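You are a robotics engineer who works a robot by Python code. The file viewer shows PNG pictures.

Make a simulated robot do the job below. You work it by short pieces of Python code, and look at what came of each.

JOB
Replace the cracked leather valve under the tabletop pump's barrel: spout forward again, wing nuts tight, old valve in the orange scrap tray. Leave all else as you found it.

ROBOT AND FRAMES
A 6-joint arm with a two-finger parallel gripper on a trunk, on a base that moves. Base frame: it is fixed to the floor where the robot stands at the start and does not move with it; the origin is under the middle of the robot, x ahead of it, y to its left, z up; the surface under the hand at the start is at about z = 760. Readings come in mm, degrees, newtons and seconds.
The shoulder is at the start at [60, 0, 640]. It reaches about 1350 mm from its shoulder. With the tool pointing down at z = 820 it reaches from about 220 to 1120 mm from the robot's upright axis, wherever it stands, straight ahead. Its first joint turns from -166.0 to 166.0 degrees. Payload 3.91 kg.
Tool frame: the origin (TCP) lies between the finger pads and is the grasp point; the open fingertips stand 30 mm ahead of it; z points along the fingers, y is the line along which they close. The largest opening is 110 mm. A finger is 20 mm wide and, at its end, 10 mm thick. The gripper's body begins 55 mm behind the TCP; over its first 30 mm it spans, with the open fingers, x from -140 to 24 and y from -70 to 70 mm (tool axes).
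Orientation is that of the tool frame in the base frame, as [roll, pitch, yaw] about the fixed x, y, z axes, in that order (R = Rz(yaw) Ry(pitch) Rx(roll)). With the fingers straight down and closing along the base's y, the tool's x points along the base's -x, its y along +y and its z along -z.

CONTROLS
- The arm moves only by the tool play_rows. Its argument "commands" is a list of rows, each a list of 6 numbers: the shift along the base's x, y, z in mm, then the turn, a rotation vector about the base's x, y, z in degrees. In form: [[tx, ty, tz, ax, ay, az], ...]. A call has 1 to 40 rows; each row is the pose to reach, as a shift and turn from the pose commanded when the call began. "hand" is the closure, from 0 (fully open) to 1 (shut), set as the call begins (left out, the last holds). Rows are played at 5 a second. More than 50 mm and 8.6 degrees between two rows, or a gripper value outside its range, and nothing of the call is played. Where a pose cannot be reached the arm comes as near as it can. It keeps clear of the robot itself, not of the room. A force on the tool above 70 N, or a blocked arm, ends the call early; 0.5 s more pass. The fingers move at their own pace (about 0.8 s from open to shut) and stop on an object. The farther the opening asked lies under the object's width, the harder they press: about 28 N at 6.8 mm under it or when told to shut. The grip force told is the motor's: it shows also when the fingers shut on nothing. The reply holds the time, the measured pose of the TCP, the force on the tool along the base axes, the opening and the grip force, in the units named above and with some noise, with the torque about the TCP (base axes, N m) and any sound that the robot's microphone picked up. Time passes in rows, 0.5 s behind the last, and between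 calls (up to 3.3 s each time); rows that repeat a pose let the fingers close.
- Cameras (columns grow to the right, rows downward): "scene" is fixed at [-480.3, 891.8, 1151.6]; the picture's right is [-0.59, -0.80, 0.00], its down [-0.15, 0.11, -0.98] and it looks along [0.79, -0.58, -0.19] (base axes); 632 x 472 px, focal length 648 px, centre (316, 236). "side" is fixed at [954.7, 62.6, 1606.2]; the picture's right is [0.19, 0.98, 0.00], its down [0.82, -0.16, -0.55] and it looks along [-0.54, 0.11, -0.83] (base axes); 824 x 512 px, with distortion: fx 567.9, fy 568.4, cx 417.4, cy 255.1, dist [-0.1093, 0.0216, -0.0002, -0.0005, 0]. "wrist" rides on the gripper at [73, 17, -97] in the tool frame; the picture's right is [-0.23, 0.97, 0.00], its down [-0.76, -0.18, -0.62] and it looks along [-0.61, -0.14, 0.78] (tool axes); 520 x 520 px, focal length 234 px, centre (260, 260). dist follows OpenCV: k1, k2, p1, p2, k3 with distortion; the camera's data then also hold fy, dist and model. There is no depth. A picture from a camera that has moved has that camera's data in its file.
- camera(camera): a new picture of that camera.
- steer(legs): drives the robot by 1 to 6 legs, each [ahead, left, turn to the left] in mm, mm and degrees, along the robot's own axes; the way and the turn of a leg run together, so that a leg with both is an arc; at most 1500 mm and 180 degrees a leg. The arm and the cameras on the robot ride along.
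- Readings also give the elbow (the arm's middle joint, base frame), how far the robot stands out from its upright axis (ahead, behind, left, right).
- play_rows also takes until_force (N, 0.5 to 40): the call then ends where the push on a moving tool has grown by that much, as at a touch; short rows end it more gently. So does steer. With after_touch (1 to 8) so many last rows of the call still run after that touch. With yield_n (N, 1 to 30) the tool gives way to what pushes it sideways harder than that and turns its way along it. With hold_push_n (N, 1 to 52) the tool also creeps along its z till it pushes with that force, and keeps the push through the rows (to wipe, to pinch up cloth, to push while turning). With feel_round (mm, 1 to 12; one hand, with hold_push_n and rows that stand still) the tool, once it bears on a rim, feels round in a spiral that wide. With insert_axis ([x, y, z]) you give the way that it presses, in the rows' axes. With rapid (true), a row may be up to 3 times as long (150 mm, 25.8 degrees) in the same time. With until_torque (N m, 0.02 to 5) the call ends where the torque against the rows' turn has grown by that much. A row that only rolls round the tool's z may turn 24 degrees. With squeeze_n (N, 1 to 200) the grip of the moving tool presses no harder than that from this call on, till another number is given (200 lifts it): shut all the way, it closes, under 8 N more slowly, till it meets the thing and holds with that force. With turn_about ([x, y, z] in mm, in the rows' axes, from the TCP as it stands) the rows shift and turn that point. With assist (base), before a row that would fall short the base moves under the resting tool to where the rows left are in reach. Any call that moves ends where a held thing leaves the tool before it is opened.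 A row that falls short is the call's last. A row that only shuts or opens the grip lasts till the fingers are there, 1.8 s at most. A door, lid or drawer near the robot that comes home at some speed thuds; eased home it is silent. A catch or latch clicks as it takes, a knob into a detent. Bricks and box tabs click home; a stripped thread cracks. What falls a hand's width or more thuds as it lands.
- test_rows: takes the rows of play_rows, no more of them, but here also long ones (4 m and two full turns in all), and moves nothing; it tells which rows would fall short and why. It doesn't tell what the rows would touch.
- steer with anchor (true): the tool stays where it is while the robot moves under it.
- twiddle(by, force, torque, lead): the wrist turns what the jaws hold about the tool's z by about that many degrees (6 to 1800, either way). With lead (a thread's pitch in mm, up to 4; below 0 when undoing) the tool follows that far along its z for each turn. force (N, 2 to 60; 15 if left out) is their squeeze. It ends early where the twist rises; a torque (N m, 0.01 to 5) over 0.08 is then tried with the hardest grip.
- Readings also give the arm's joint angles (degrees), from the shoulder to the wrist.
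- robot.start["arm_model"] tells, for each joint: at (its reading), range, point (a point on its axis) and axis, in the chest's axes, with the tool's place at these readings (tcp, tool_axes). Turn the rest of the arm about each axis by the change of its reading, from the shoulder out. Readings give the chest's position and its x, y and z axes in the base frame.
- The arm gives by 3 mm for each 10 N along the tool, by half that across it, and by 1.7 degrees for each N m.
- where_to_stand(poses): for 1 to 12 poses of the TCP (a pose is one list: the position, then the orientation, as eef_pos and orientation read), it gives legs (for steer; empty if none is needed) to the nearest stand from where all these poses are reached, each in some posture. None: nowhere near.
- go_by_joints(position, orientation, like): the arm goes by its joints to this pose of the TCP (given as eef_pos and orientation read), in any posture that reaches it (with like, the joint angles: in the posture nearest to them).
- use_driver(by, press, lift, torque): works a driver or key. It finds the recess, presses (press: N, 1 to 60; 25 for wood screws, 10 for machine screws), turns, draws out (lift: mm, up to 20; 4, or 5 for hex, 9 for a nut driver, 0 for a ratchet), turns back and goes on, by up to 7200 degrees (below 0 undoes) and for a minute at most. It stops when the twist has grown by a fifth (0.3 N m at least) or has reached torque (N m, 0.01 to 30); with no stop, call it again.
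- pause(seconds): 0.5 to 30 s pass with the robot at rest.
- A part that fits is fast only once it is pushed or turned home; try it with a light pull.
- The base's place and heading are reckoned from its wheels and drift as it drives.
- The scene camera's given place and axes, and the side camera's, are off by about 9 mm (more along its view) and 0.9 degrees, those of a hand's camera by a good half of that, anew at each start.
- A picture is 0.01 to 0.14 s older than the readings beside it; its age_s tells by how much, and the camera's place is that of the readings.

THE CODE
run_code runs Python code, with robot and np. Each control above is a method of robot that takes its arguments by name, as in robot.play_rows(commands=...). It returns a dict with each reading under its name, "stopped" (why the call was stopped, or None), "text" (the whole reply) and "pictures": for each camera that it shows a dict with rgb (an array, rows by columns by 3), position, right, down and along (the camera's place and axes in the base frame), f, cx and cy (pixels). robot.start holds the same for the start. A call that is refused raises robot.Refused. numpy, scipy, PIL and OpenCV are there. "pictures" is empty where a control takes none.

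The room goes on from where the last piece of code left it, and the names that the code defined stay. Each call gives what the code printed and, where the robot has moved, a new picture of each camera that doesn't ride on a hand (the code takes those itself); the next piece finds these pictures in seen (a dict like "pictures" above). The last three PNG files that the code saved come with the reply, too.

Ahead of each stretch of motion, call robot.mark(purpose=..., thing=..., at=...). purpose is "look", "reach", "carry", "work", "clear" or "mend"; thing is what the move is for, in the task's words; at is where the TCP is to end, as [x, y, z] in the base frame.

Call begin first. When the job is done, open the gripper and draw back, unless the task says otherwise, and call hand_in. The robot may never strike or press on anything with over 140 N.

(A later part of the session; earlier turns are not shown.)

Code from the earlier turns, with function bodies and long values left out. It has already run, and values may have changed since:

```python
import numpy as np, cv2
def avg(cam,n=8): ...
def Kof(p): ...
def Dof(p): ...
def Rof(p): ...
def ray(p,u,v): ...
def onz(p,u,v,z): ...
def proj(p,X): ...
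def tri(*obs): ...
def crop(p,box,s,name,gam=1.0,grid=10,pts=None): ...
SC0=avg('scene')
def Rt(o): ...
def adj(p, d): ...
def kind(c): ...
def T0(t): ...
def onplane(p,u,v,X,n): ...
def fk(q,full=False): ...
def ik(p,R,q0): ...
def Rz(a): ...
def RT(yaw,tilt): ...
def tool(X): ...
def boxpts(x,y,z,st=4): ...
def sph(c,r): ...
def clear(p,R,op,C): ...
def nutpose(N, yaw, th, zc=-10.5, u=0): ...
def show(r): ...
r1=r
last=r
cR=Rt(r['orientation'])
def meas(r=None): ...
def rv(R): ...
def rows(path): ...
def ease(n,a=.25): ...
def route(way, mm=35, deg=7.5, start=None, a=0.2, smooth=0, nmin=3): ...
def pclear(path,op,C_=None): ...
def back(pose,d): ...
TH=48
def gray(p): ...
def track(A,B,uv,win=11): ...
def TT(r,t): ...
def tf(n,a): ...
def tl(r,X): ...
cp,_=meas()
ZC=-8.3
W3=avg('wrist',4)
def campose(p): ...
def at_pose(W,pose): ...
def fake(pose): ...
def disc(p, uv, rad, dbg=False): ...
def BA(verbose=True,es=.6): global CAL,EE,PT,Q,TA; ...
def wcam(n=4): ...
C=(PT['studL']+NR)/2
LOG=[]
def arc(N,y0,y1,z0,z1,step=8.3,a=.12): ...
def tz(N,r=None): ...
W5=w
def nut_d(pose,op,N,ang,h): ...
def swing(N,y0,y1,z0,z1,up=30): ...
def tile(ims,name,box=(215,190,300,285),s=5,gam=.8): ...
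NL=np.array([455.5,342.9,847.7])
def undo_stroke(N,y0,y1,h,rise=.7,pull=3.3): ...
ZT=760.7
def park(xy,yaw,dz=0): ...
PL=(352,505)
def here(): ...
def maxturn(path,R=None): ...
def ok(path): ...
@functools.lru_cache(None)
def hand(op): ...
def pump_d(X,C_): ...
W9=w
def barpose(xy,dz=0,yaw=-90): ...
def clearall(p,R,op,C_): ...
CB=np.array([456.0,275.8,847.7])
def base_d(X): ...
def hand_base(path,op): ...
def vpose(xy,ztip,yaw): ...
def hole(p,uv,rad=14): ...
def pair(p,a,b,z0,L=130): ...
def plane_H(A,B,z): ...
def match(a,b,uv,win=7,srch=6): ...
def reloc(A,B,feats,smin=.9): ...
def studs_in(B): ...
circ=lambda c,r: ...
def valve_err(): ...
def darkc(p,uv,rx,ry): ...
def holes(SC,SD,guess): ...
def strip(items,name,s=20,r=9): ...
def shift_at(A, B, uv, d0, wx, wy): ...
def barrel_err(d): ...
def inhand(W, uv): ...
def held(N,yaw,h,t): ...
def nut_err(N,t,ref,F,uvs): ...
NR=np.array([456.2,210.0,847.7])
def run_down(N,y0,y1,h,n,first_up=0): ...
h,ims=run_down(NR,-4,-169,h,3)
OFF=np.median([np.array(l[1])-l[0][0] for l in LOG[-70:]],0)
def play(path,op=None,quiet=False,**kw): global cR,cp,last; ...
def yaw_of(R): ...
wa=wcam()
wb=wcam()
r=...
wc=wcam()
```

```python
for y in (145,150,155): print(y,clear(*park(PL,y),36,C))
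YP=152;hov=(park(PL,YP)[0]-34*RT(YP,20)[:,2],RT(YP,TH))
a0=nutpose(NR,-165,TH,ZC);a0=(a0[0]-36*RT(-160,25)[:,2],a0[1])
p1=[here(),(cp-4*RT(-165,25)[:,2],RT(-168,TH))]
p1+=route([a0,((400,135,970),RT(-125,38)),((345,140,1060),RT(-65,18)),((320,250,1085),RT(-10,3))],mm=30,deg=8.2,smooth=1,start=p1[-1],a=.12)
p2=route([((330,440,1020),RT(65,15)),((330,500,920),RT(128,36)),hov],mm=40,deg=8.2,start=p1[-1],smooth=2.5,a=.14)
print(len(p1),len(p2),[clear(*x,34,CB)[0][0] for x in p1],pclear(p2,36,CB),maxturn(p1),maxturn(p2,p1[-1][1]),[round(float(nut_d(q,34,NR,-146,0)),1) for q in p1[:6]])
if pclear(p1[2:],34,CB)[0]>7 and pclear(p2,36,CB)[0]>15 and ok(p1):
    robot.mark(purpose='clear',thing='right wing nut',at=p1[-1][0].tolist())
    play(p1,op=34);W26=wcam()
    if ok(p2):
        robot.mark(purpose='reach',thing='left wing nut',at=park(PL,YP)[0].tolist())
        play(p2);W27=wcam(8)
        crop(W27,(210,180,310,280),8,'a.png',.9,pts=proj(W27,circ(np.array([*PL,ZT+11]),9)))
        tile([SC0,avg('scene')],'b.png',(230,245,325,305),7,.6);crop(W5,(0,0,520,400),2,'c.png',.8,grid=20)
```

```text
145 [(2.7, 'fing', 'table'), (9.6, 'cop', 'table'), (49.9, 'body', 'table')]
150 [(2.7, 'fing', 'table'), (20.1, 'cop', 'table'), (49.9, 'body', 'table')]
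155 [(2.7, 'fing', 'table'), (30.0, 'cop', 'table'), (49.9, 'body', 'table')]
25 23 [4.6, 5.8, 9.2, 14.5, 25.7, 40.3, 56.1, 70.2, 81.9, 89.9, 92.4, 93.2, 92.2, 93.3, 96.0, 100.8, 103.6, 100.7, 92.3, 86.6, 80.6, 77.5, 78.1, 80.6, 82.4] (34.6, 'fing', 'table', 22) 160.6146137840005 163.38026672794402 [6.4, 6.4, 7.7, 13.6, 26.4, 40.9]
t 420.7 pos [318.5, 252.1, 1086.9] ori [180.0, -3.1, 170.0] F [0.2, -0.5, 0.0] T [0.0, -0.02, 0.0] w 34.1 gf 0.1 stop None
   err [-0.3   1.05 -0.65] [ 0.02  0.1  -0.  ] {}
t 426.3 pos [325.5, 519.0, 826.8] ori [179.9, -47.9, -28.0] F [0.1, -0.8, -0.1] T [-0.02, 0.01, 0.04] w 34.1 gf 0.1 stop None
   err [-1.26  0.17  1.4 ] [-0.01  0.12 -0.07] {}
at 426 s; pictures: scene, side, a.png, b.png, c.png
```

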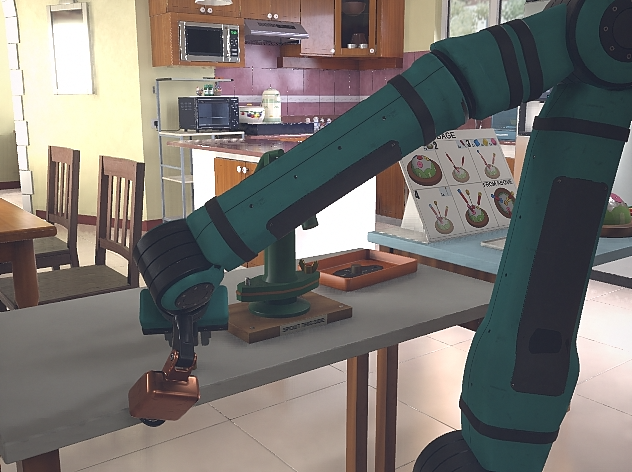

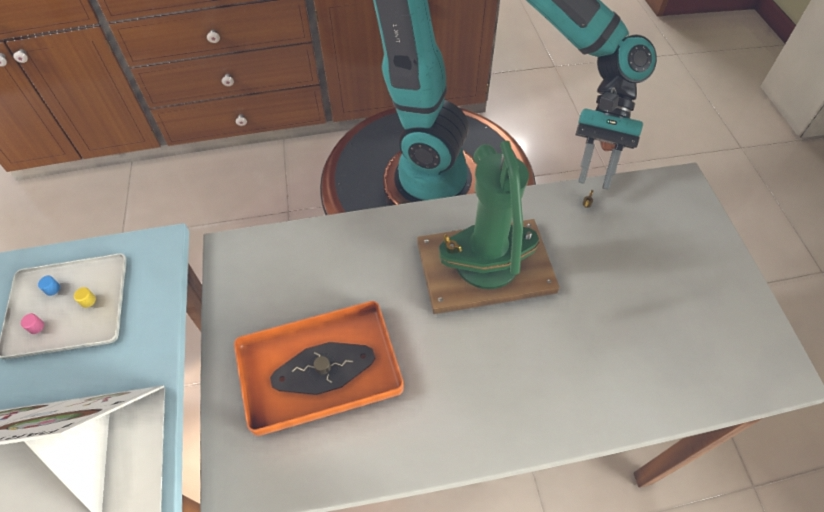

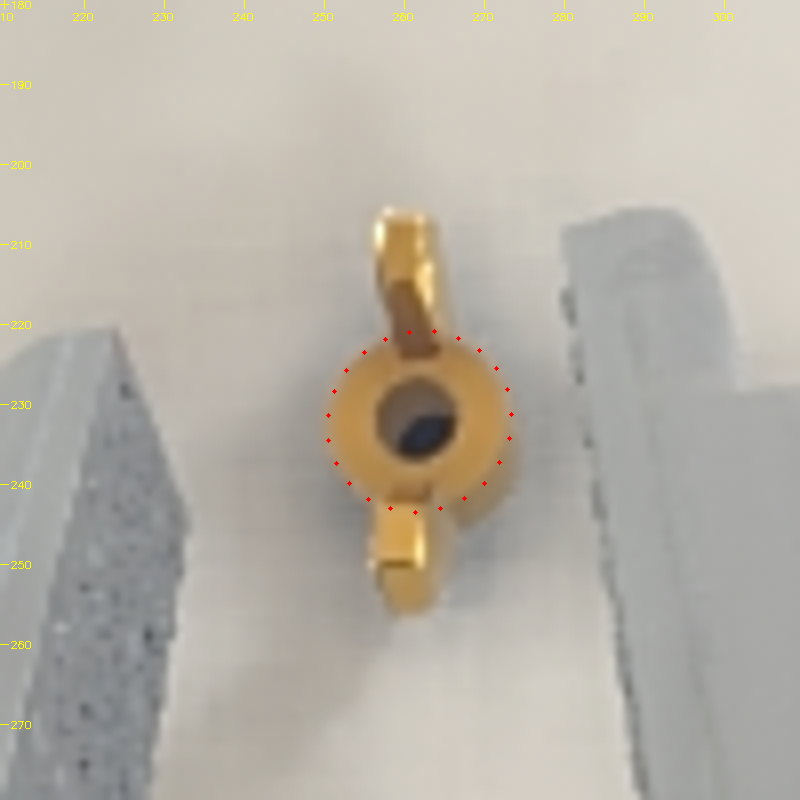

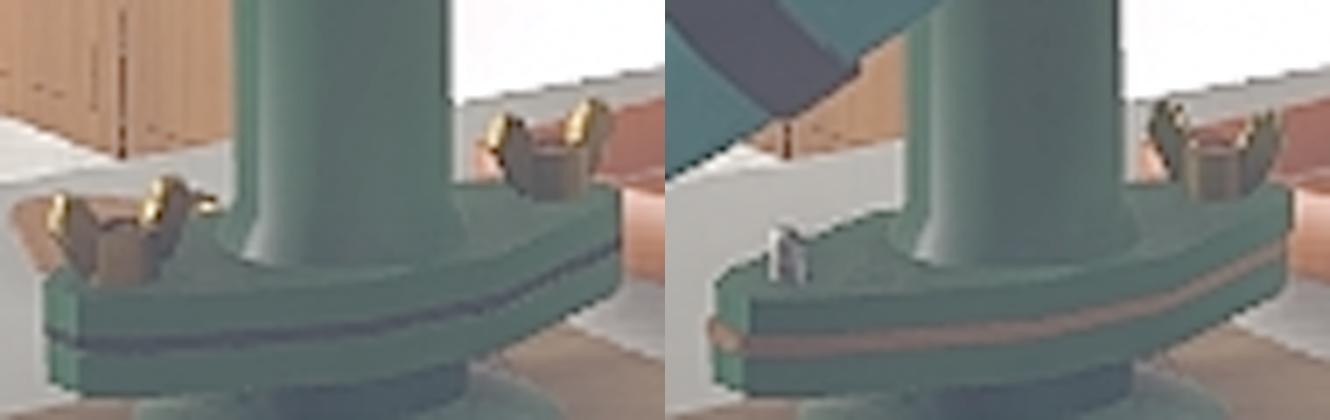

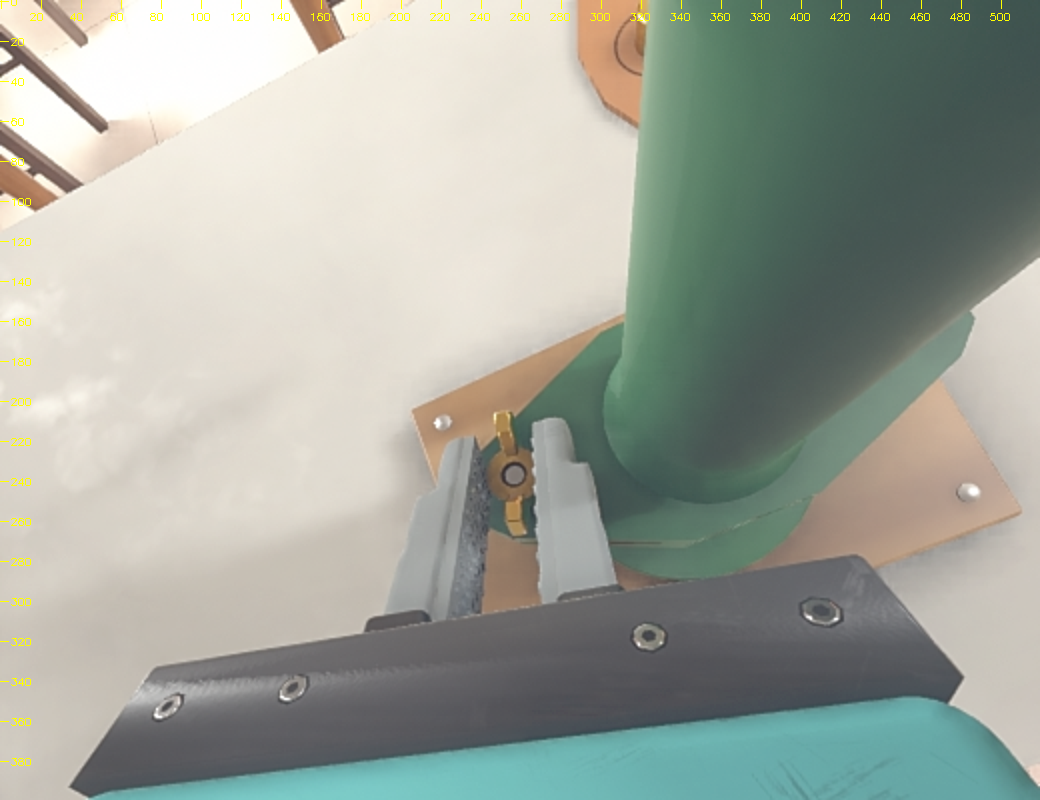

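```python
PL2=onz(W27,261.5,231.8,ZT+11)[:2];print(PL2)
r=play(route([park(PL2,YP,.6)],mm=12));wa=wcam()
if np.linalg.norm(r['contact_force'])<3:
    r=play([here()],op=0);WNL=wcam(8)
    crop(WNL,(235,215,280,260),16,'a.png',.7,pts=proj(WNL,circ(cp+cR@inhand(WNL,(256.7,236.2)),4.1)));tile([wa,WNL],'b.png')
```

```text
[352.4  505.05]
t 427.4 pos [337.1, 515.4, 793.4] ori [179.8, -47.9, -28.0] F [0.8, 0.6, 0.2] T [-0.03, 0.02, 0.02] w 34.1 gf 0.1 stop None
   err [-0.32  1.97 -0.65] [-0.07  0.15 -0.15] {}
t 428.0 pos [337.3, 515.0, 793.1] ori [179.8, -47.8, -27.9] F [0.3, 0.1, -0.8] T [0.0, 0.04, -0.01] w 16.4 gf 28.0 stop None
   err [-0.12  1.57 -0.95] [-0.02  0.24 -0.05] {'mean force': [0.11, -0.02, -0.68]}
at 428 s; pictures: scene, side, a.png, b.png
```

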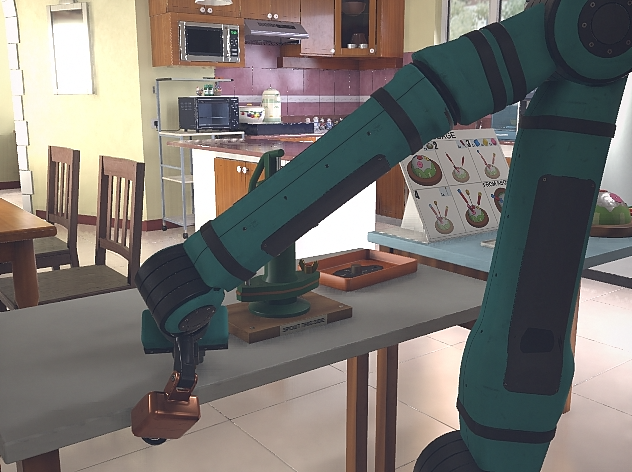

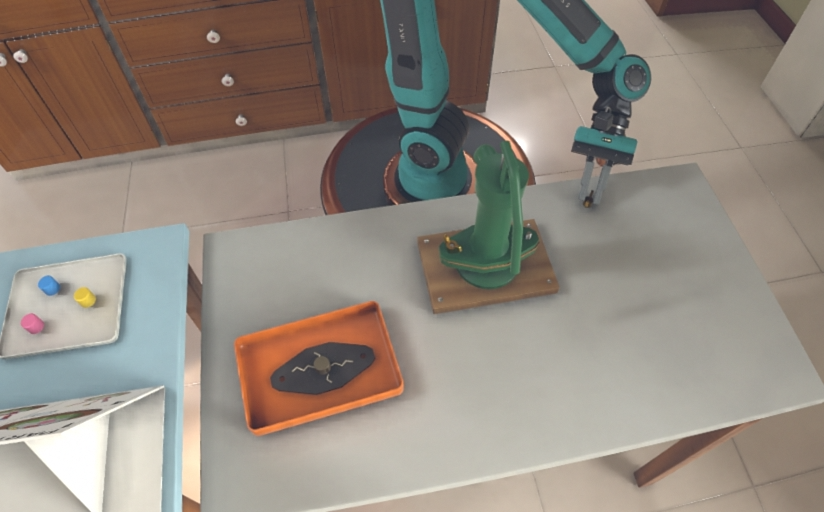

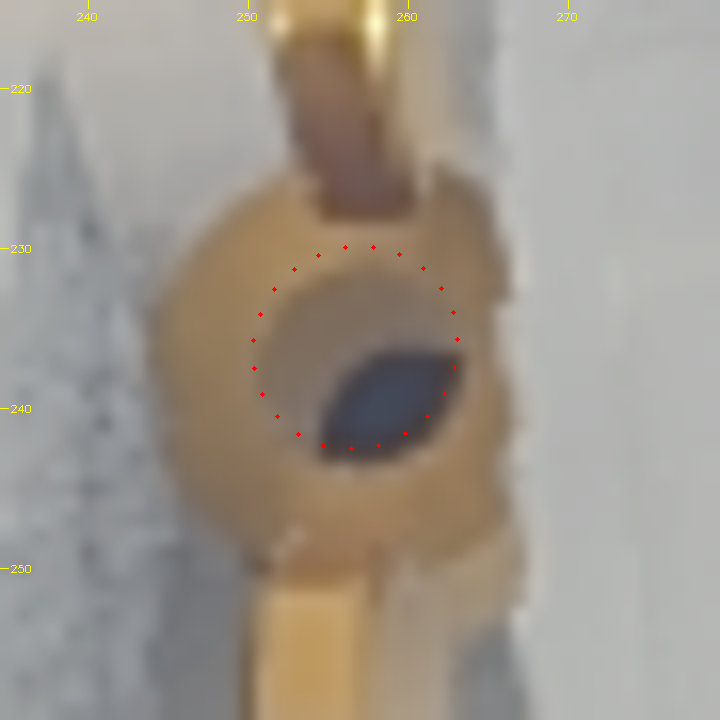

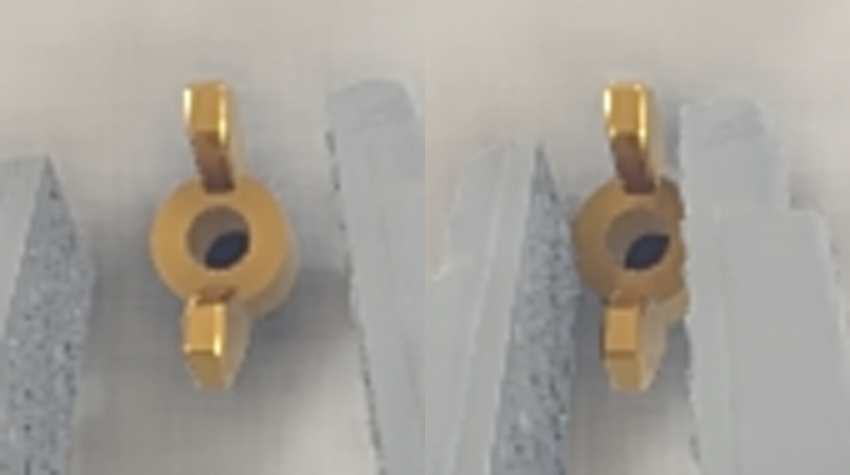

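```python
tL=inhand(WNL,(257.1,237.3));print(tL)
FL=dict(tFL=((206,204.5),778.9),sFL=((221,210.7),780),sNR=((484,245.5),780),tNR=((506,254),778.9))
uvL=disc(W5,(256.7,236.7),6.8);NLc=np.array([455.7,343.0,847.7])
path=route([park(PL2,YP,50),(held(NLc,164,36,tL)[0]+[-25,55,0],RT(164,TH)),held(NLc,168,34,tL),held(NLc,168,19,tL)],mm=26,deg=8.2,smooth=1,a=.2)+[held(NLc,168,z,tL) for z in (15.5,14,14)]
print(len(path),pclear(path[1:],16,CB),[tuple(p.round(0).tolist()) for p,R in path])
if pclear(path[1:],16,CB)[0]>8 and ok(path):
    robot.mark(purpose='carry',thing='left wing nut',at=held(NLc,168,5,tL)[0].tolist())
    play(path);e=nut_err(NLc,tL,W5,FL,uvL)
```

```text
[-4.4   0.19 23.82]
16 (12.3, 'body', 'spout', 10) [(339.0, 512.0, 800.0), (339.0, 512.0, 818.0), (343.0, 506.0, 838.0), (352.0, 493.0, 852.0), (365.0, 475.0, 862.0), (378.0, 456.0, 872.0), (391.0, 438.0, 883.0), (404.0, 420.0, 893.0), (416.0, 400.0, 900.0), (427.0, 379.0, 902.0), (436.0, 359.0, 899.0), (441.0, 346.0, 894.0), (441.0, 346.0, 886.0), (441.0, 346.0, 882.0), (441.0, 346.0, 881.0), (441.0, 346.0, 881.0)]
t 431.5 pos [439.7, 346.7, 882.4] ori [179.8, -47.9, -11.6] F [-0.3, 0.1, -0.8] T [0.01, -0.01, -0.01] w 16.4 gf 27.6 stop None
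   err [-0.41 -0.6  -1.05] [-0.11  0.13  0.25] {}
[('tFL', 0.99), ('sNR', 0.88), ('tNR', 0.95)] [0.02 0.18 0.16] [-0.33  0.33 -1.74 -0.06  0.12 -0.07]
stud [455.43 343.1  846.09] stud-nut [ -0.27   0.1  -15.61]
at 432 s; pictures: scene, side, a.png
```

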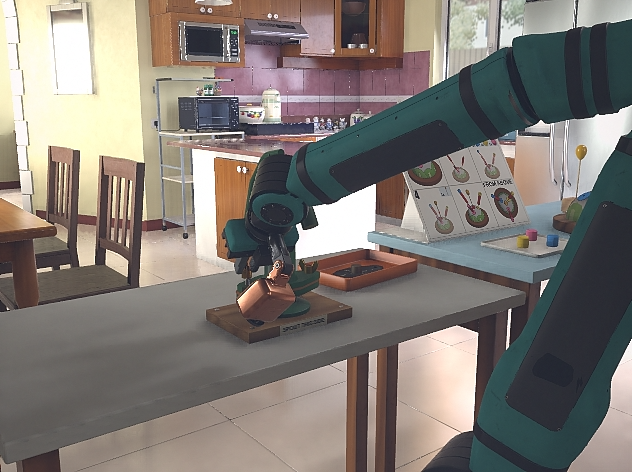

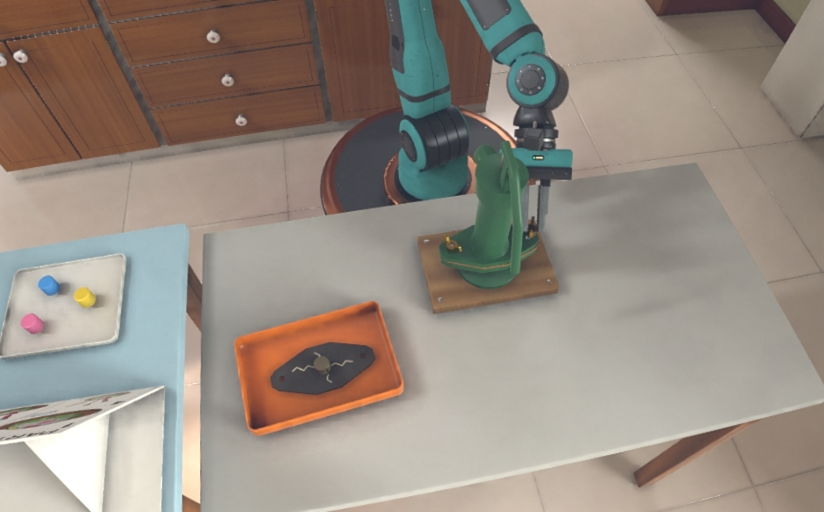

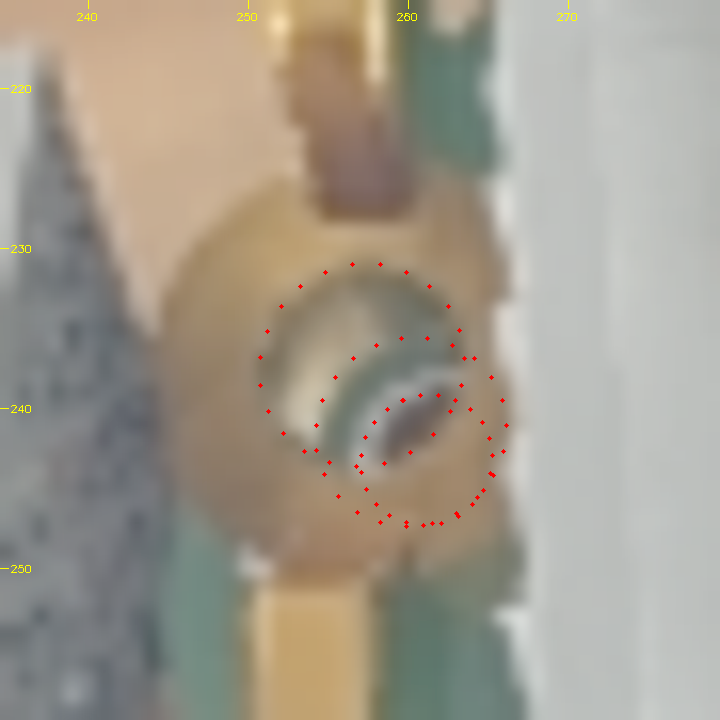

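```python
NLc[:2]+=[-.2,.1]
r=play([held(NLc,168,z,tL) for z in (12.5,11,9.5,8,7,7)]);wa=wcam();wb=wa
if r['contact_force'][2]<2.5:
    robot.mark(purpose='work',thing='left wing nut',at=held(NL,5,4,tL)[0].tolist())
    hh=3.5;r=play([held(NLc,168,z,tL) for z in (5.5,4,hh,hh)])
    if r['contact_force'][2]<1.2:
        hh=2.2;r=play([held(NLc,168,hh,tL)]*3)
    wb=wcam()
    if 1.2<r['contact_force'][2]<10:
        path=[held(NLc+(NL-NLc)*s,168-163*s,hh-.6*s,tL) for s in ease(23,.14)]
        r=play(path);print(tz(NL))
        if not r['stopped'] and tz(NL)<.15:
            up=2.7+max(0,r['contact_force'][2])*.35
            r=play([held(NL,5,hh-.6+z*up,tL) for z in (.5,1,1,1)])
tile([wa,wb,wcam()],'a.png',s=5);crop(avg('scene'),(222,245,272,295),12,'b.png',.6)
```

```text
t 433.1 pos [440.1, 347.3, 875.6] ori [179.7, -47.9, -11.6] F [-1.3, -1.7, -0.6] T [-0.04, 0.01, 0.0] w 16.4 gf 28.2 stop None
   err [ 0.19 -0.1  -0.85] [-0.18  0.14  0.18] {}
t 433.9 pos [439.5, 346.1, 875.2] ori [179.6, -48.1, -11.7] F [0.5, -2.4, 6.2] T [-0.07, -0.09, -0.02] w 16.4 gf 28.2 stop None
   err [-0.41 -1.3   2.25] [-0.28 -0.04  0.  ] {}
t 439.1 pos [469.3, 344.2, 874.5] ori [-179.9, -48.1, -175.1] F [1.1, 0.2, 6.3] T [0.01, 0.05, 0.04] w 16.2 gf 28.5 stop None
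   err [ 0.28 -0.84  2.15] [-0.08  0.09 -0.03] {}
0.042
t 440.0 pos [469.0, 344.2, 874.6] ori [-179.8, -47.7, -175.1] F [3.5, 0.9, -10.3] T [0.06, -0.23, 0.01] w 16.2 gf 27.9 stop None
   err [-0.02 -0.84 -2.66] [-0.11 -0.31  0.05] {'mean force': [3.23, 0.31, -8.58]}
at 440 s; pictures: scene, side, a.png, b.png
```

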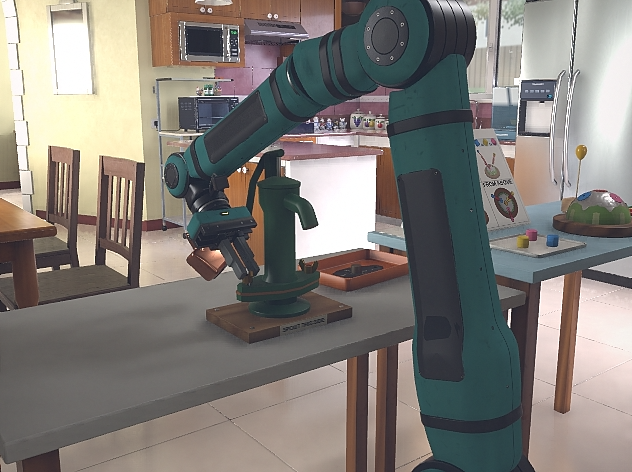

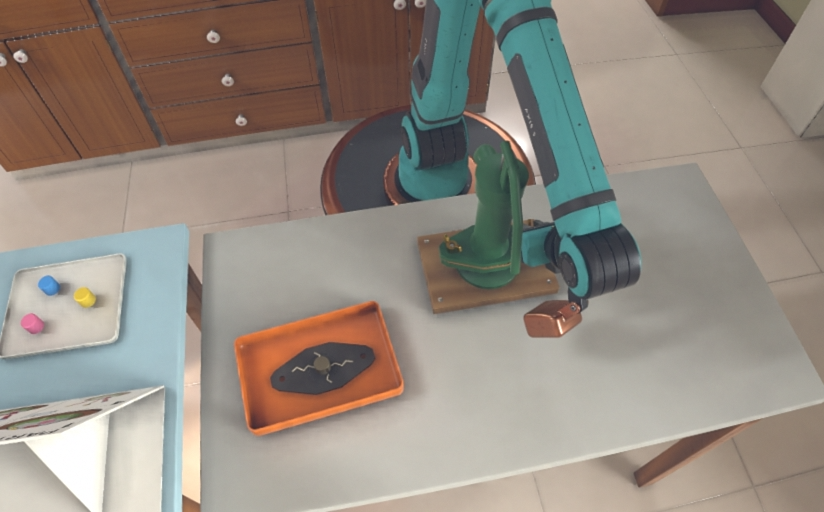

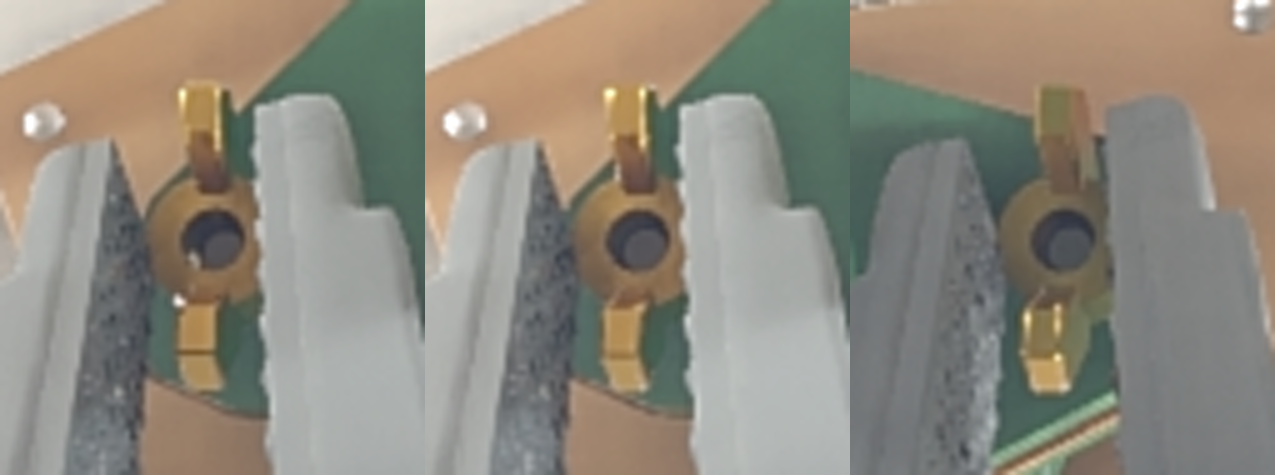

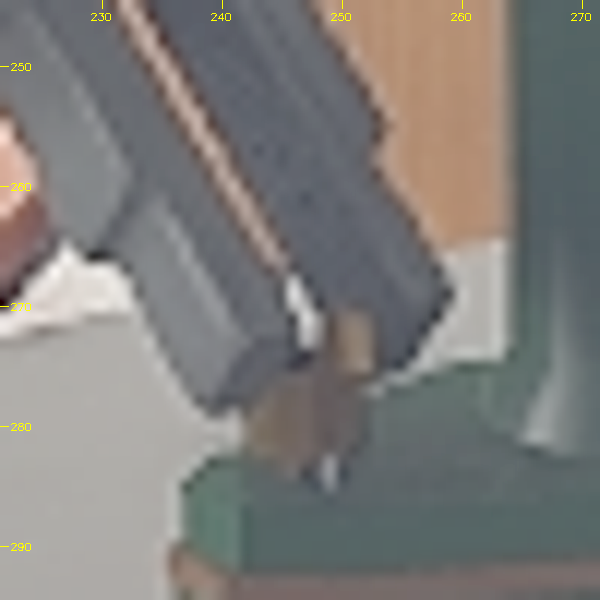

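```python
NL=np.array([455.6,342.8,847.7])
h,ims=run_down(NL,170,4,4.3,7,1.5);print(h,len(ims))
tile(ims,'a.png',s=4);crop(avg('scene'),(222,245,272,295),12,'b.png',.6)
```

```text
t 451.8 pos [473.2, 343.8, 873.9] ori [-179.9, -47.6, -175.7] F [8.7, -4.0, 0.6] T [-0.12, -0.23, 0.11] w 15.8 gf 27.9 stop None
   err [ 3.23 -1.14  0.77] [-0.04 -0.4   0.37] {}
   tz 0.038
t 464.5 pos [471.6, 344.2, 872.6] ori [-179.8, -48.0, -176.0] F [2.8, -4.9, 0.0] T [-0.16, -0.2, 0.1] w 16.0 gf 27.9 stop None
   err [ 1.63 -0.74  0.07] [-0.13 -0.01  0.15] {}
   tz 0.021
t 476.2 pos [471.3, 344.9, 873.7] ori [-179.9, -48.3, -175.6] F [0.9, -3.2, 6.8] T [-0.04, -0.04, 0.09] w 15.7 gf 27.7 stop None
   err [ 1.33 -0.04  1.77] [-0.09  0.29  0.47] {}
   tz 0.039
t 487.9 pos [470.1, 344.3, 872.8] ori [-179.5, -47.9, -176.1] F [5.6, -5.5, -1.5] T [-0.08, -0.06, 0.12] w 16.0 gf 27.6 stop None
   err [ 0.13 -0.64  1.47] [-0.33 -0.12  0.27] {}
   tz 0.028
t 499.6 pos [471.2, 345.4, 871.3] ori [-179.5, -47.9, -175.9] F [3.4, -4.9, 2.4] T [-0.04, -0.04, 0.12] w 16.0 gf 28.2 stop None
   err [1.23 0.46 0.57] [-0.33 -0.12  0.47] {}
   tz 0.04
t 511.4 pos [471.8, 344.7, 870.0] ori [-179.7, -47.9, -176.2] F [2.0, -4.0, 2.8] T [-0.04, -0.03, 0.08] w 16.2 gf 27.7 stop None
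   err [ 1.83 -0.24 -0.13] [-0.19 -0.11  0.02] {}
   tz 0.016
t 523.1 pos [471.3, 345.0, 870.2] ori [-179.7, -48.2, -175.9] F [2.9, -3.2, 0.8] T [-0.04, -0.09, 0.11] w 16.1 gf 27.8 stop None
   err [1.33 0.06 0.67] [-0.21  0.19  0.32] {}
   tz 0.057
0.3 7
at 523 s; pictures: scene, side, a.png, b.png
```

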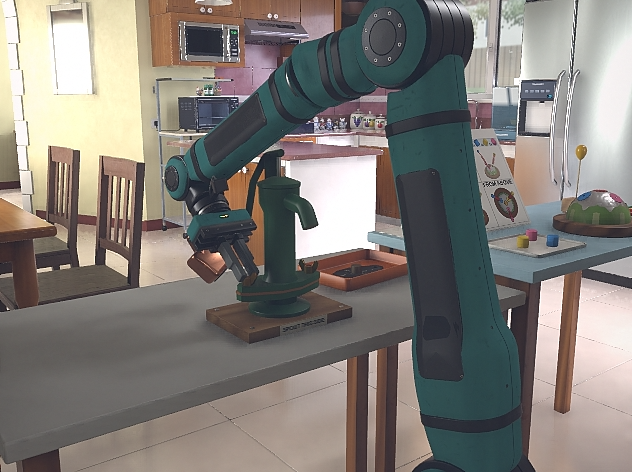

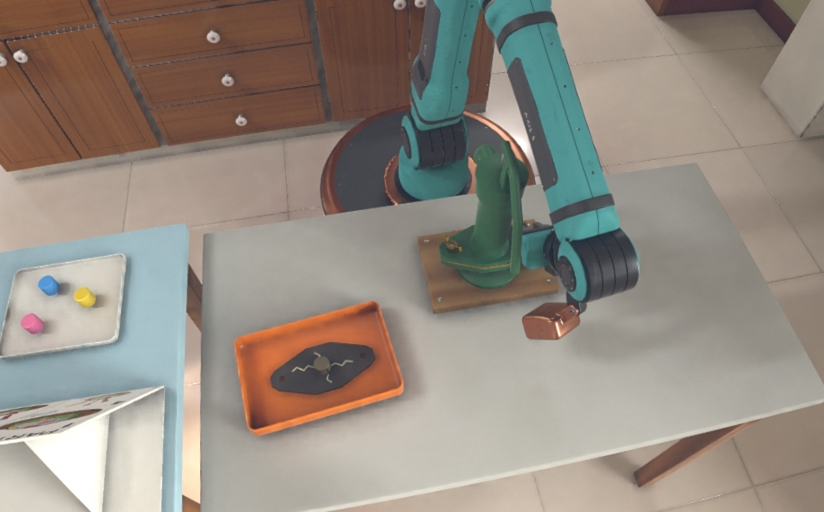

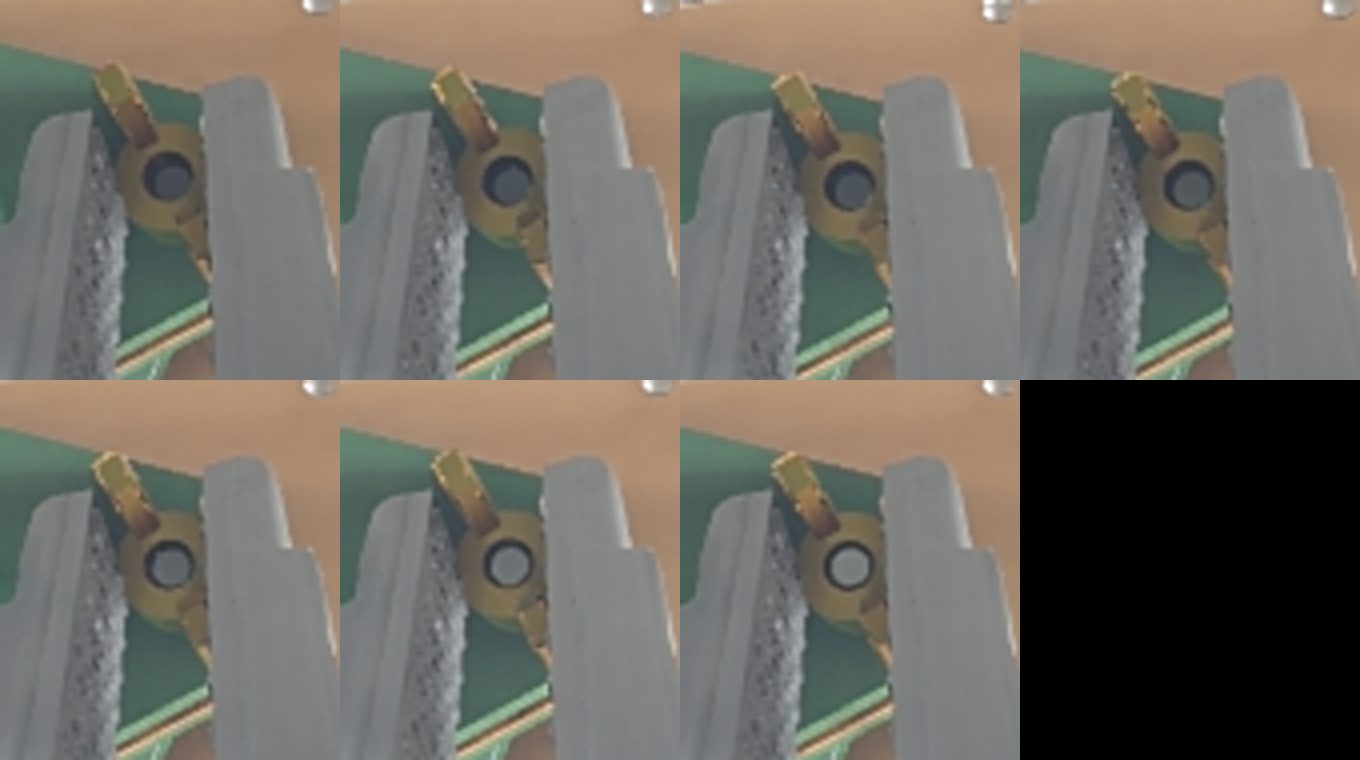

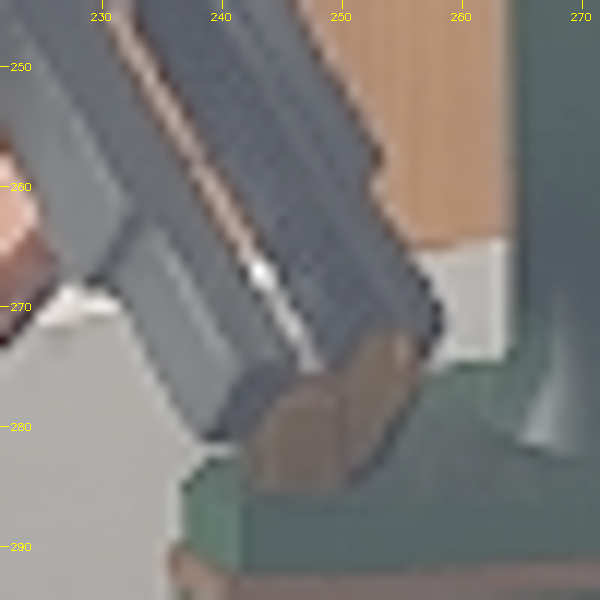

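```python
r=play(swing(NL,4,170,ZC+.2,ZC+.3),op=34)
NLe=np.array([455.9,342.4,847.7])
if not r['stopped'] and np.linalg.norm(r['contact_force'])<4:
    ys=np.r_[np.linspace(170,60,17)[1:],np.linspace(60,28,9)[1:]];ys=np.r_[167.5,ys]
    r=play([here()]+[nutpose(NL+(NLe-NL)*(170-y)/142,y,TH,ZC+.3-.4*(170-y)/142) for y in ys],op=0,until_torque=.35);y=yaw_of(cR);print('tz',tz(NLe),'yaw',y)
    while tz(NLe)<.52 and y>4.5:
        y1=max(4,y-np.clip((.6-tz(NLe))/.02,3,14));c0=here()
        r=play([(NLe+Rz(d)@(c0[0]-NLe),Rz(d)@c0[1]) for d in np.linspace(0,y1-y,5)[1:]],until_torque=.4);y=yaw_of(cR);print('tz',tz(NLe),'yaw',y)
print(r['text'])
wc=wcam();tile([W3,wc],'a.png',s=6)
```

```text
145
t 541.8 pos [454.6, 359.3, 871.4] ori [-178.2, -48.0, -93.8] F [-1.9, 0.9, 0.1] T [0.01, -0.07, 0.12] w 16.5 gf 28.1 stop stopped in row 3: the torque grew by the amount asked; the commanded pose is now the measured one
   err [-0. -0.  0.] [0. 0. 0.] {'stopped in row 3': 'the torque grew by the amount asked; the commanded pose is now the measured one'}
tz 0.15 yaw 87.53785773550372
t 542.7 pos [454.7, 359.4, 871.4] ori [-178.1, -47.9, -94.3] F [-4.4, 0.4, 0.7] T [-0.05, -0.08, 0.21] w 16.6 gf 28.1 stop stopped in row 3: the torque grew by the amount asked; the commanded pose is now the measured one
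   err [ 0. -0.  0.] [0. 0. 0.] {'stopped in row 3': 'the torque grew by the amount asked; the commanded pose is now the measured one'}
tz 0.28 yaw 87.10998638213007
t 543.5 pos [454.7, 359.4, 871.4] ori [-178.1, -48.1, -94.8] F [-4.3, 0.3, 0.8] T [0.0, -0.03, 0.22] w 16.6 gf 27.4 stop stopped in row 3: the torque grew by the amount asked; the commanded pose is now the measured one
   err [ 0. -0.  0.] [0. 0. 0.] {'stopped in row 3': 'the torque grew by the amount asked; the commanded pose is now the measured one'}
tz 0.289 yaw 86.6144231530935
t 544.3 pos [454.8, 359.5, 871.4] ori [-178.1, -48.1, -95.2] F [-5.1, 0.9, 1.0] T [-0.03, -0.03, 0.22] w 16.6 gf 27.8 stop stopped in row 3: the torque grew by the amount asked; the commanded pose is now the measured one
   err [ 0. -0.  0.] [0. 0. 0.] {'stopped in row 3': 'the torque grew by the amount asked; the commanded pose is now the measured one'}
tz 0.302 yaw 86.21442315309346
t 545.2 pos [454.9, 359.6, 871.4] ori [-178.0, -48.2, -95.5] F [-5.1, 1.0, 1.6] T [-0.04, -0.03, 0.19] w 16.6 gf 28.6 stop stopped in row 3: the torque grew by the amount asked; the commanded pose is now the measured one
   err [-0. -0.  0.] [0. 0. 0.] {'stopped in row 3': 'the torque grew by the amount asked; the commanded pose is now the measured one'}
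tz 0.273 yaw 85.99122105058258
t 546.0 pos [455.0, 359.7, 871.4] ori [-177.9, -48.2, -95.9] F [-5.0, -0.1, 1.3] T [-0.05, -0.02, 0.23] w 16.5 gf 27.6 stop stopped in row 3: the torque grew by the amount asked; the commanded pose is now the measured one
   err [-0. -0.  0.] [0. 0. 0.] {'stopped in row 3': 'the torque grew by the amount asked; the commanded pose is now the measured one'}
tz 0.311 yaw 85.66581106233548
t 546.8 pos [454.5, 359.3, 870.0] ori [-177.8, -48.2, -96.2] F [-4.7, 0.6, 1.6] T [-0.03, -0.02, 0.24] w 16.5 gf 27.5 stop stopped in row 3: the torque grew by the amount asked; the commanded pose is now the measured one
   err [-0. -0.  0.] [0. 0. 0.] {'stopped in row 3': 'the torque grew by the amount asked; the commanded pose is now the measured one'}
tz 0.314 yaw 85.44040531256461
t 547.7 pos [454.5, 359.4, 870.0] ori [-177.6, -48.2, -96.6] F [-3.7, 1.1, 2.3] T [-0.05, -0.09, 0.28] w 16.5 gf 28.3 stop stopped in row 3: the torque grew by the amount asked; the commanded pose is now the measured one
   err [-0. -0.  0.] [0. 0. 0.] {'stopped in row 3': 'the torque grew by the amount asked; the commanded pose is now the measured one'}
tz 0.339 yaw 85.18960733631327
t 548.5 pos [454.6, 359.5, 870.0] ori [-177.6, -48.3, -97.0] F [-4.6, 0.1, 0.7] T [0.02, -0.04, 0.25] w 16.5 gf 27.8 stop stopped in row 3: the torque grew by the amount asked; the commanded pose is now the measured one
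   err [-0. -0.  0.] [0. 0. 0.] {'stopped in row 3': 'the torque grew by the amount asked; the commanded pose is now the measured one'}
tz 0.324 yaw 84.79239548091434
t 549.4 pos [454.5, 359.6, 870.0] ori [-177.3, -48.4, -97.3] F [-3.4, 0.4, 0.9] T [-0.08, -0.06, 0.25] w 16.5 gf 28.1 stop stopped in row 3: the torque grew by the amount asked; the commanded pose is now the measured one
   err [-0. -0.  0.] [0. 0. 0.] {'stopped in row 3': 'the torque grew by the amount asked; the commanded pose is now the measured one'}
tz 0.305 yaw 84.71971373126485
t 550.2 pos [454.5, 359.7, 869.9] ori [-177.0, -48.5, -97.7] F [-3.2, 0.5, 1.4] T [-0.08, -0.07, 0.3] w 16.5 gf 27.6 stop stopped in row 3: the torque grew by the amount asked; the commanded pose is now the measured one
   err [-0. -0.  0.] [0. 0. 0.] {'stopped in row 3': 'the torque grew by the amount asked; the commanded pose is now the measured one'}
tz 0.352 yaw 84.54776885387533
t 551.1 pos [454.6, 359.8, 869.9] ori [-177.0, -48.6, -98.0] F [-4.1, 1.7, 1.4] T [-0.04, -0.02, 0.29] w 16.5 gf 28.6 stop stopped in row 3: the torque grew by the amount asked; the commanded pose is now the measured one
   err [-0. -0.  0.] [0. 0. 0.] {'stopped in row 3': 'the torque grew by the amount asked; the commanded pose is now the measured one'}
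tz 0.357 yaw 84.25123272648192
t 552.0 pos [454.6, 359.8, 869.9] ori [-177.0, -48.6, -98.1] F [-4.0, 1.6, -0.3] T [-0.06, -0.07, 0.29] w 16.5 gf 27.5 stop stopped in row 3: the torque grew by the amount asked; the commanded pose is now the measured one
   err [-0. -0.  0.] [0. 0. 0.] {'stopped in row 3': 'the torque grew by the amount asked; the commanded pose is now the measured one'}
tz 0.355 yaw 84.15123272648195
t 552.9 pos [454.7, 359.8, 869.9] ori [-176.9, -48.6, -98.4] F [-4.8, 1.7, 0.7] T [-0.05, -0.03, 0.25] w 16.5 gf 27.7 stop stopped in row 3: the torque grew by the amount asked; the commanded pose is now the measured one
   err [ 0. -0.  0.] [0. 0. 0.] {'stopped in row 3': 'the torque grew by the amount asked; the commanded pose is now the measured one'}
tz 0.328 yaw 83.92633682839244
t 553.8 pos [455.9, 359.4, 869.9] ori [-176.7, -48.8, -98.8] F [-2.1, 0.3, 1.7] T [-0.07, -0.06, 0.29] w 16.5 gf 28.2 stop stopped in row 3: the torque grew by the amount asked; the commanded pose is now the measured one
   err [-0. -0.  0.] [0. 0. 0.] {'stopped in row 3': 'the torque grew by the amount asked; the commanded pose is now the measured one'}
tz 0.324 yaw 83.68416066329482
t 554.6 pos [455.9, 359.8, 870.0] ori [-176.5, -48.8, -99.0] F [-2.9, 1.5, 1.8] T [-0.05, -0.08, 0.31] w 16.6 gf 28.0 stop stopped in row 3: the torque grew by the amount asked; the commanded pose is now the measured one
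   err [-0. -0.  0.] [0. 0. 0.] {'stopped in row 3': 'the torque grew by the amount asked; the commanded pose is now the measured one'}
tz 0.359 yaw 83.6348737046102
t 555.5 pos [456.1, 359.8, 870.0] ori [-176.6, -48.9, -99.8] F [-4.8, 0.6, 1.0] T [-0.06, -0.06, 0.37] w 16.6 gf 27.8 stop stopped in row 3: the torque grew by the amount asked; the commanded pose is now the measured one
   err [-0. -0.  0.] [0. 0. 0.] {'stopped in row 3': 'the torque grew by the amount asked; the commanded pose is now the measured one'}
tz 0.449 yaw 82.76341542573748
t 556.6 pos [456.2, 359.9, 870.0] ori [-176.4, -48.9, -100.3] F [-5.3, 0.2, 1.6] T [-0.08, -0.03, 0.35] w 16.6 gf 27.9 stop stopped in row 3: the torque grew by the amount asked; the commanded pose is now the measured one
   err [ 0. -0.  0.] [0. 0. 0.] {'stopped in row 3': 'the torque grew by the amount asked; the commanded pose is now the measured one'}
tz 0.438 yaw 82.41437129404261
t 557.5 pos [456.3, 360.4, 870.2] ori [-176.6, -49.0, -101.1] F [-4.2, 1.1, 1.7] T [0.03, -0.02, 0.46] w 17.0 gf 28.3 stop stopped in row 3: the torque grew by the amount asked; the commanded pose is now the measured one
   err [ 0. -0.  0.] [0. 0. 0.] {'stopped in row 3': 'the torque grew by the amount asked; the commanded pose is now the measured one'}
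tz 0.533 yaw 81.46730922903349
time: 557.5
eef_pos: [456.3, 360.4, 870.2]
orientation: [-176.6, -49.0, -101.1]
contact_force: [-4.2, 1.1, 1.7]
wrist_torque: [0.03, -0.02, 0.46]
grip_width: 17.0
gripper_force: 28.3
joint angles: [-26.4, -1.9, 0.0, 121.3, -39.4, 92.1, -44.0]
elbow: [21.5, 291.1, 1233.5]
joints allow a turn about the tool's z of: [210.0, -120.0]
robot x, y, heading: [-58.3, 278.9, 0.1]
stands out: [610.0, 305.0, 308.0, 305.0]
chest position: [1.6, 279.9, 640.0]
chest axes: [[1.0, 0.0003, -0.002], [-0.0003, 1.0, -0.0007], [0.002, 0.0007, 1.0]]
stopped in row 3: the torque grew by the amount asked; the commanded pose is now the measured one
at 558 s; pictures: scene, side, a.png
```

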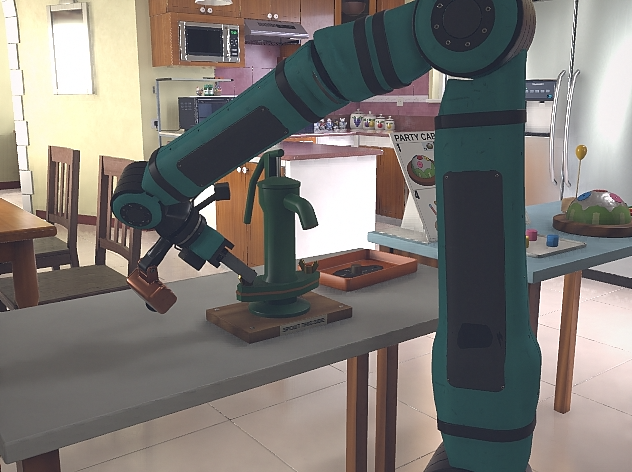

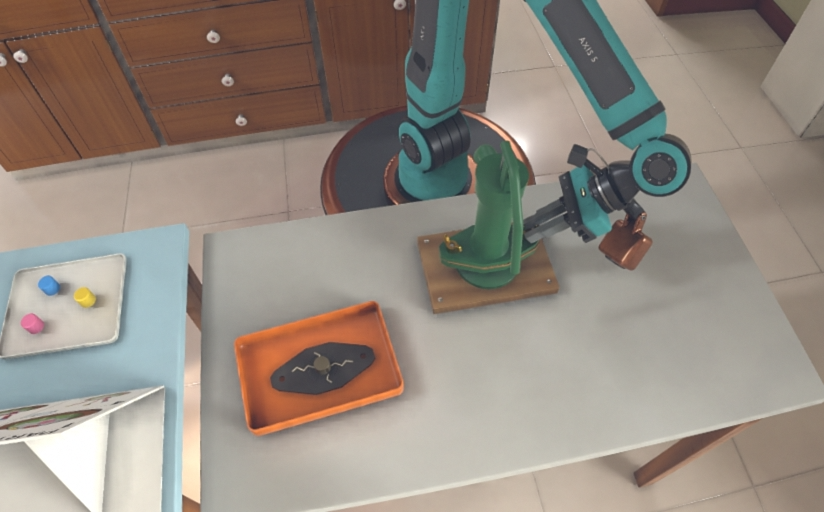

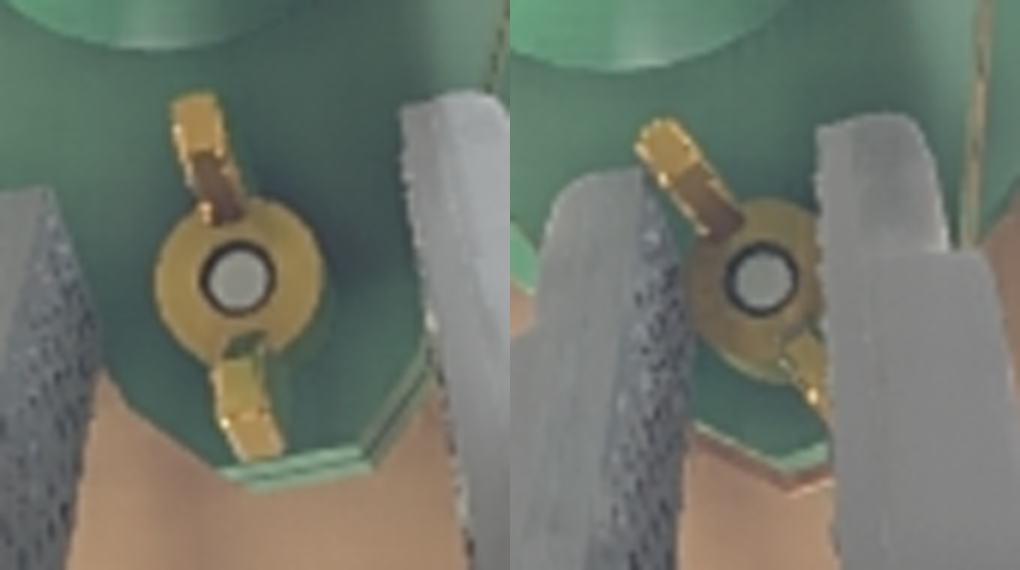

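```python
for l in LOG[-32:]:
    (p,R),pos,ori,F,T=l;print(round(yaw_of(Rt(ori)),1),round(float((np.array(T)+np.cross((p-NLe)/1000,F))[2]),2),F,end=' | ')
print()
def wing_angle(W,a,b): A,B=onz(W,*a,858),onz(W,*b,858);return np.degrees(np.arctan2(*(B-A)[[1,0]]))
print('now',wing_angle(wc,(241,212.5),proj(wc,onz(wc,256.7,236.3,847.7)+[0,0,10.3])),'start',wing_angle(W3,(247.5,208),proj(W3,onz(W3,254,236.2,847.7)+[0,0,10.3])))
crop(wc,(150,120,370,300),5,'a.png',.7);tile([SC0,avg('scene')],'b.png',(230,245,325,305),7,.6)
```

```text
170.0 0.02 [-0.4, 0.2, -0.5] | 4.3 0.06 [2.9, -3.2, 0.8] | 169.8 -0.0 [-0.4, 0.1, -0.9] | 98.9 -0.05 [0.8, 0.8, 0.0] | 97.1 0.11 [-1.2, 0.1, 1.0] | 95.8 -0.07 [0.0, -0.3, 0.7] | 95.0 -0.1 [0.2, 0.1, -0.3] | 93.4 -0.08 [-0.3, 0.2, 0.8] | 92.2 -0.08 [0.7, 0.6, 1.9] | 91.2 -0.13 [0.1, 0.5, 0.2] | 90.1 0.0 [-1.5, 0.7, 0.2] | 88.9 -0.03 [-1.9, 1.3, 0.7] | 87.8 0.1 [-1.6, 0.9, -0.1] | 87.5 0.15 [-1.9, 0.9, 0.1] | 87.1 0.28 [-4.4, 0.4, 0.7] | 86.6 0.29 [-4.3, 0.3, 0.8] | 86.2 0.3 [-5.1, 0.9, 1.0] | 86.0 0.27 [-5.1, 1.0, 1.6] | 85.7 0.31 [-5.0, -0.1, 1.3] | 85.4 0.31 [-4.7, 0.6, 1.6] | 85.2 0.34 [-3.7, 1.1, 2.3] | 84.8 0.32 [-4.6, 0.1, 0.7] | 84.7 0.3 [-3.4, 0.4, 0.9] | 84.5 0.35 [-3.2, 0.5, 1.4] | 84.3 0.36 [-4.1, 1.7, 1.4] | 84.2 0.36 [-4.0, 1.6, -0.3] | 83.9 0.33 [-4.8, 1.7, 0.7] | 83.7 0.32 [-2.1, 0.3, 1.7] | 83.6 0.36 [-2.9, 1.5, 1.8] | 82.8 0.45 [-4.8, 0.6, 1.0] | 82.4 0.44 [-5.3, 0.2, 1.6] | 81.5 0.53 [-4.2, 1.1, 1.7] | 
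now 103.25400310425641 start 88.6563633424012
at 558 s; pictures: a.png, b.png
```

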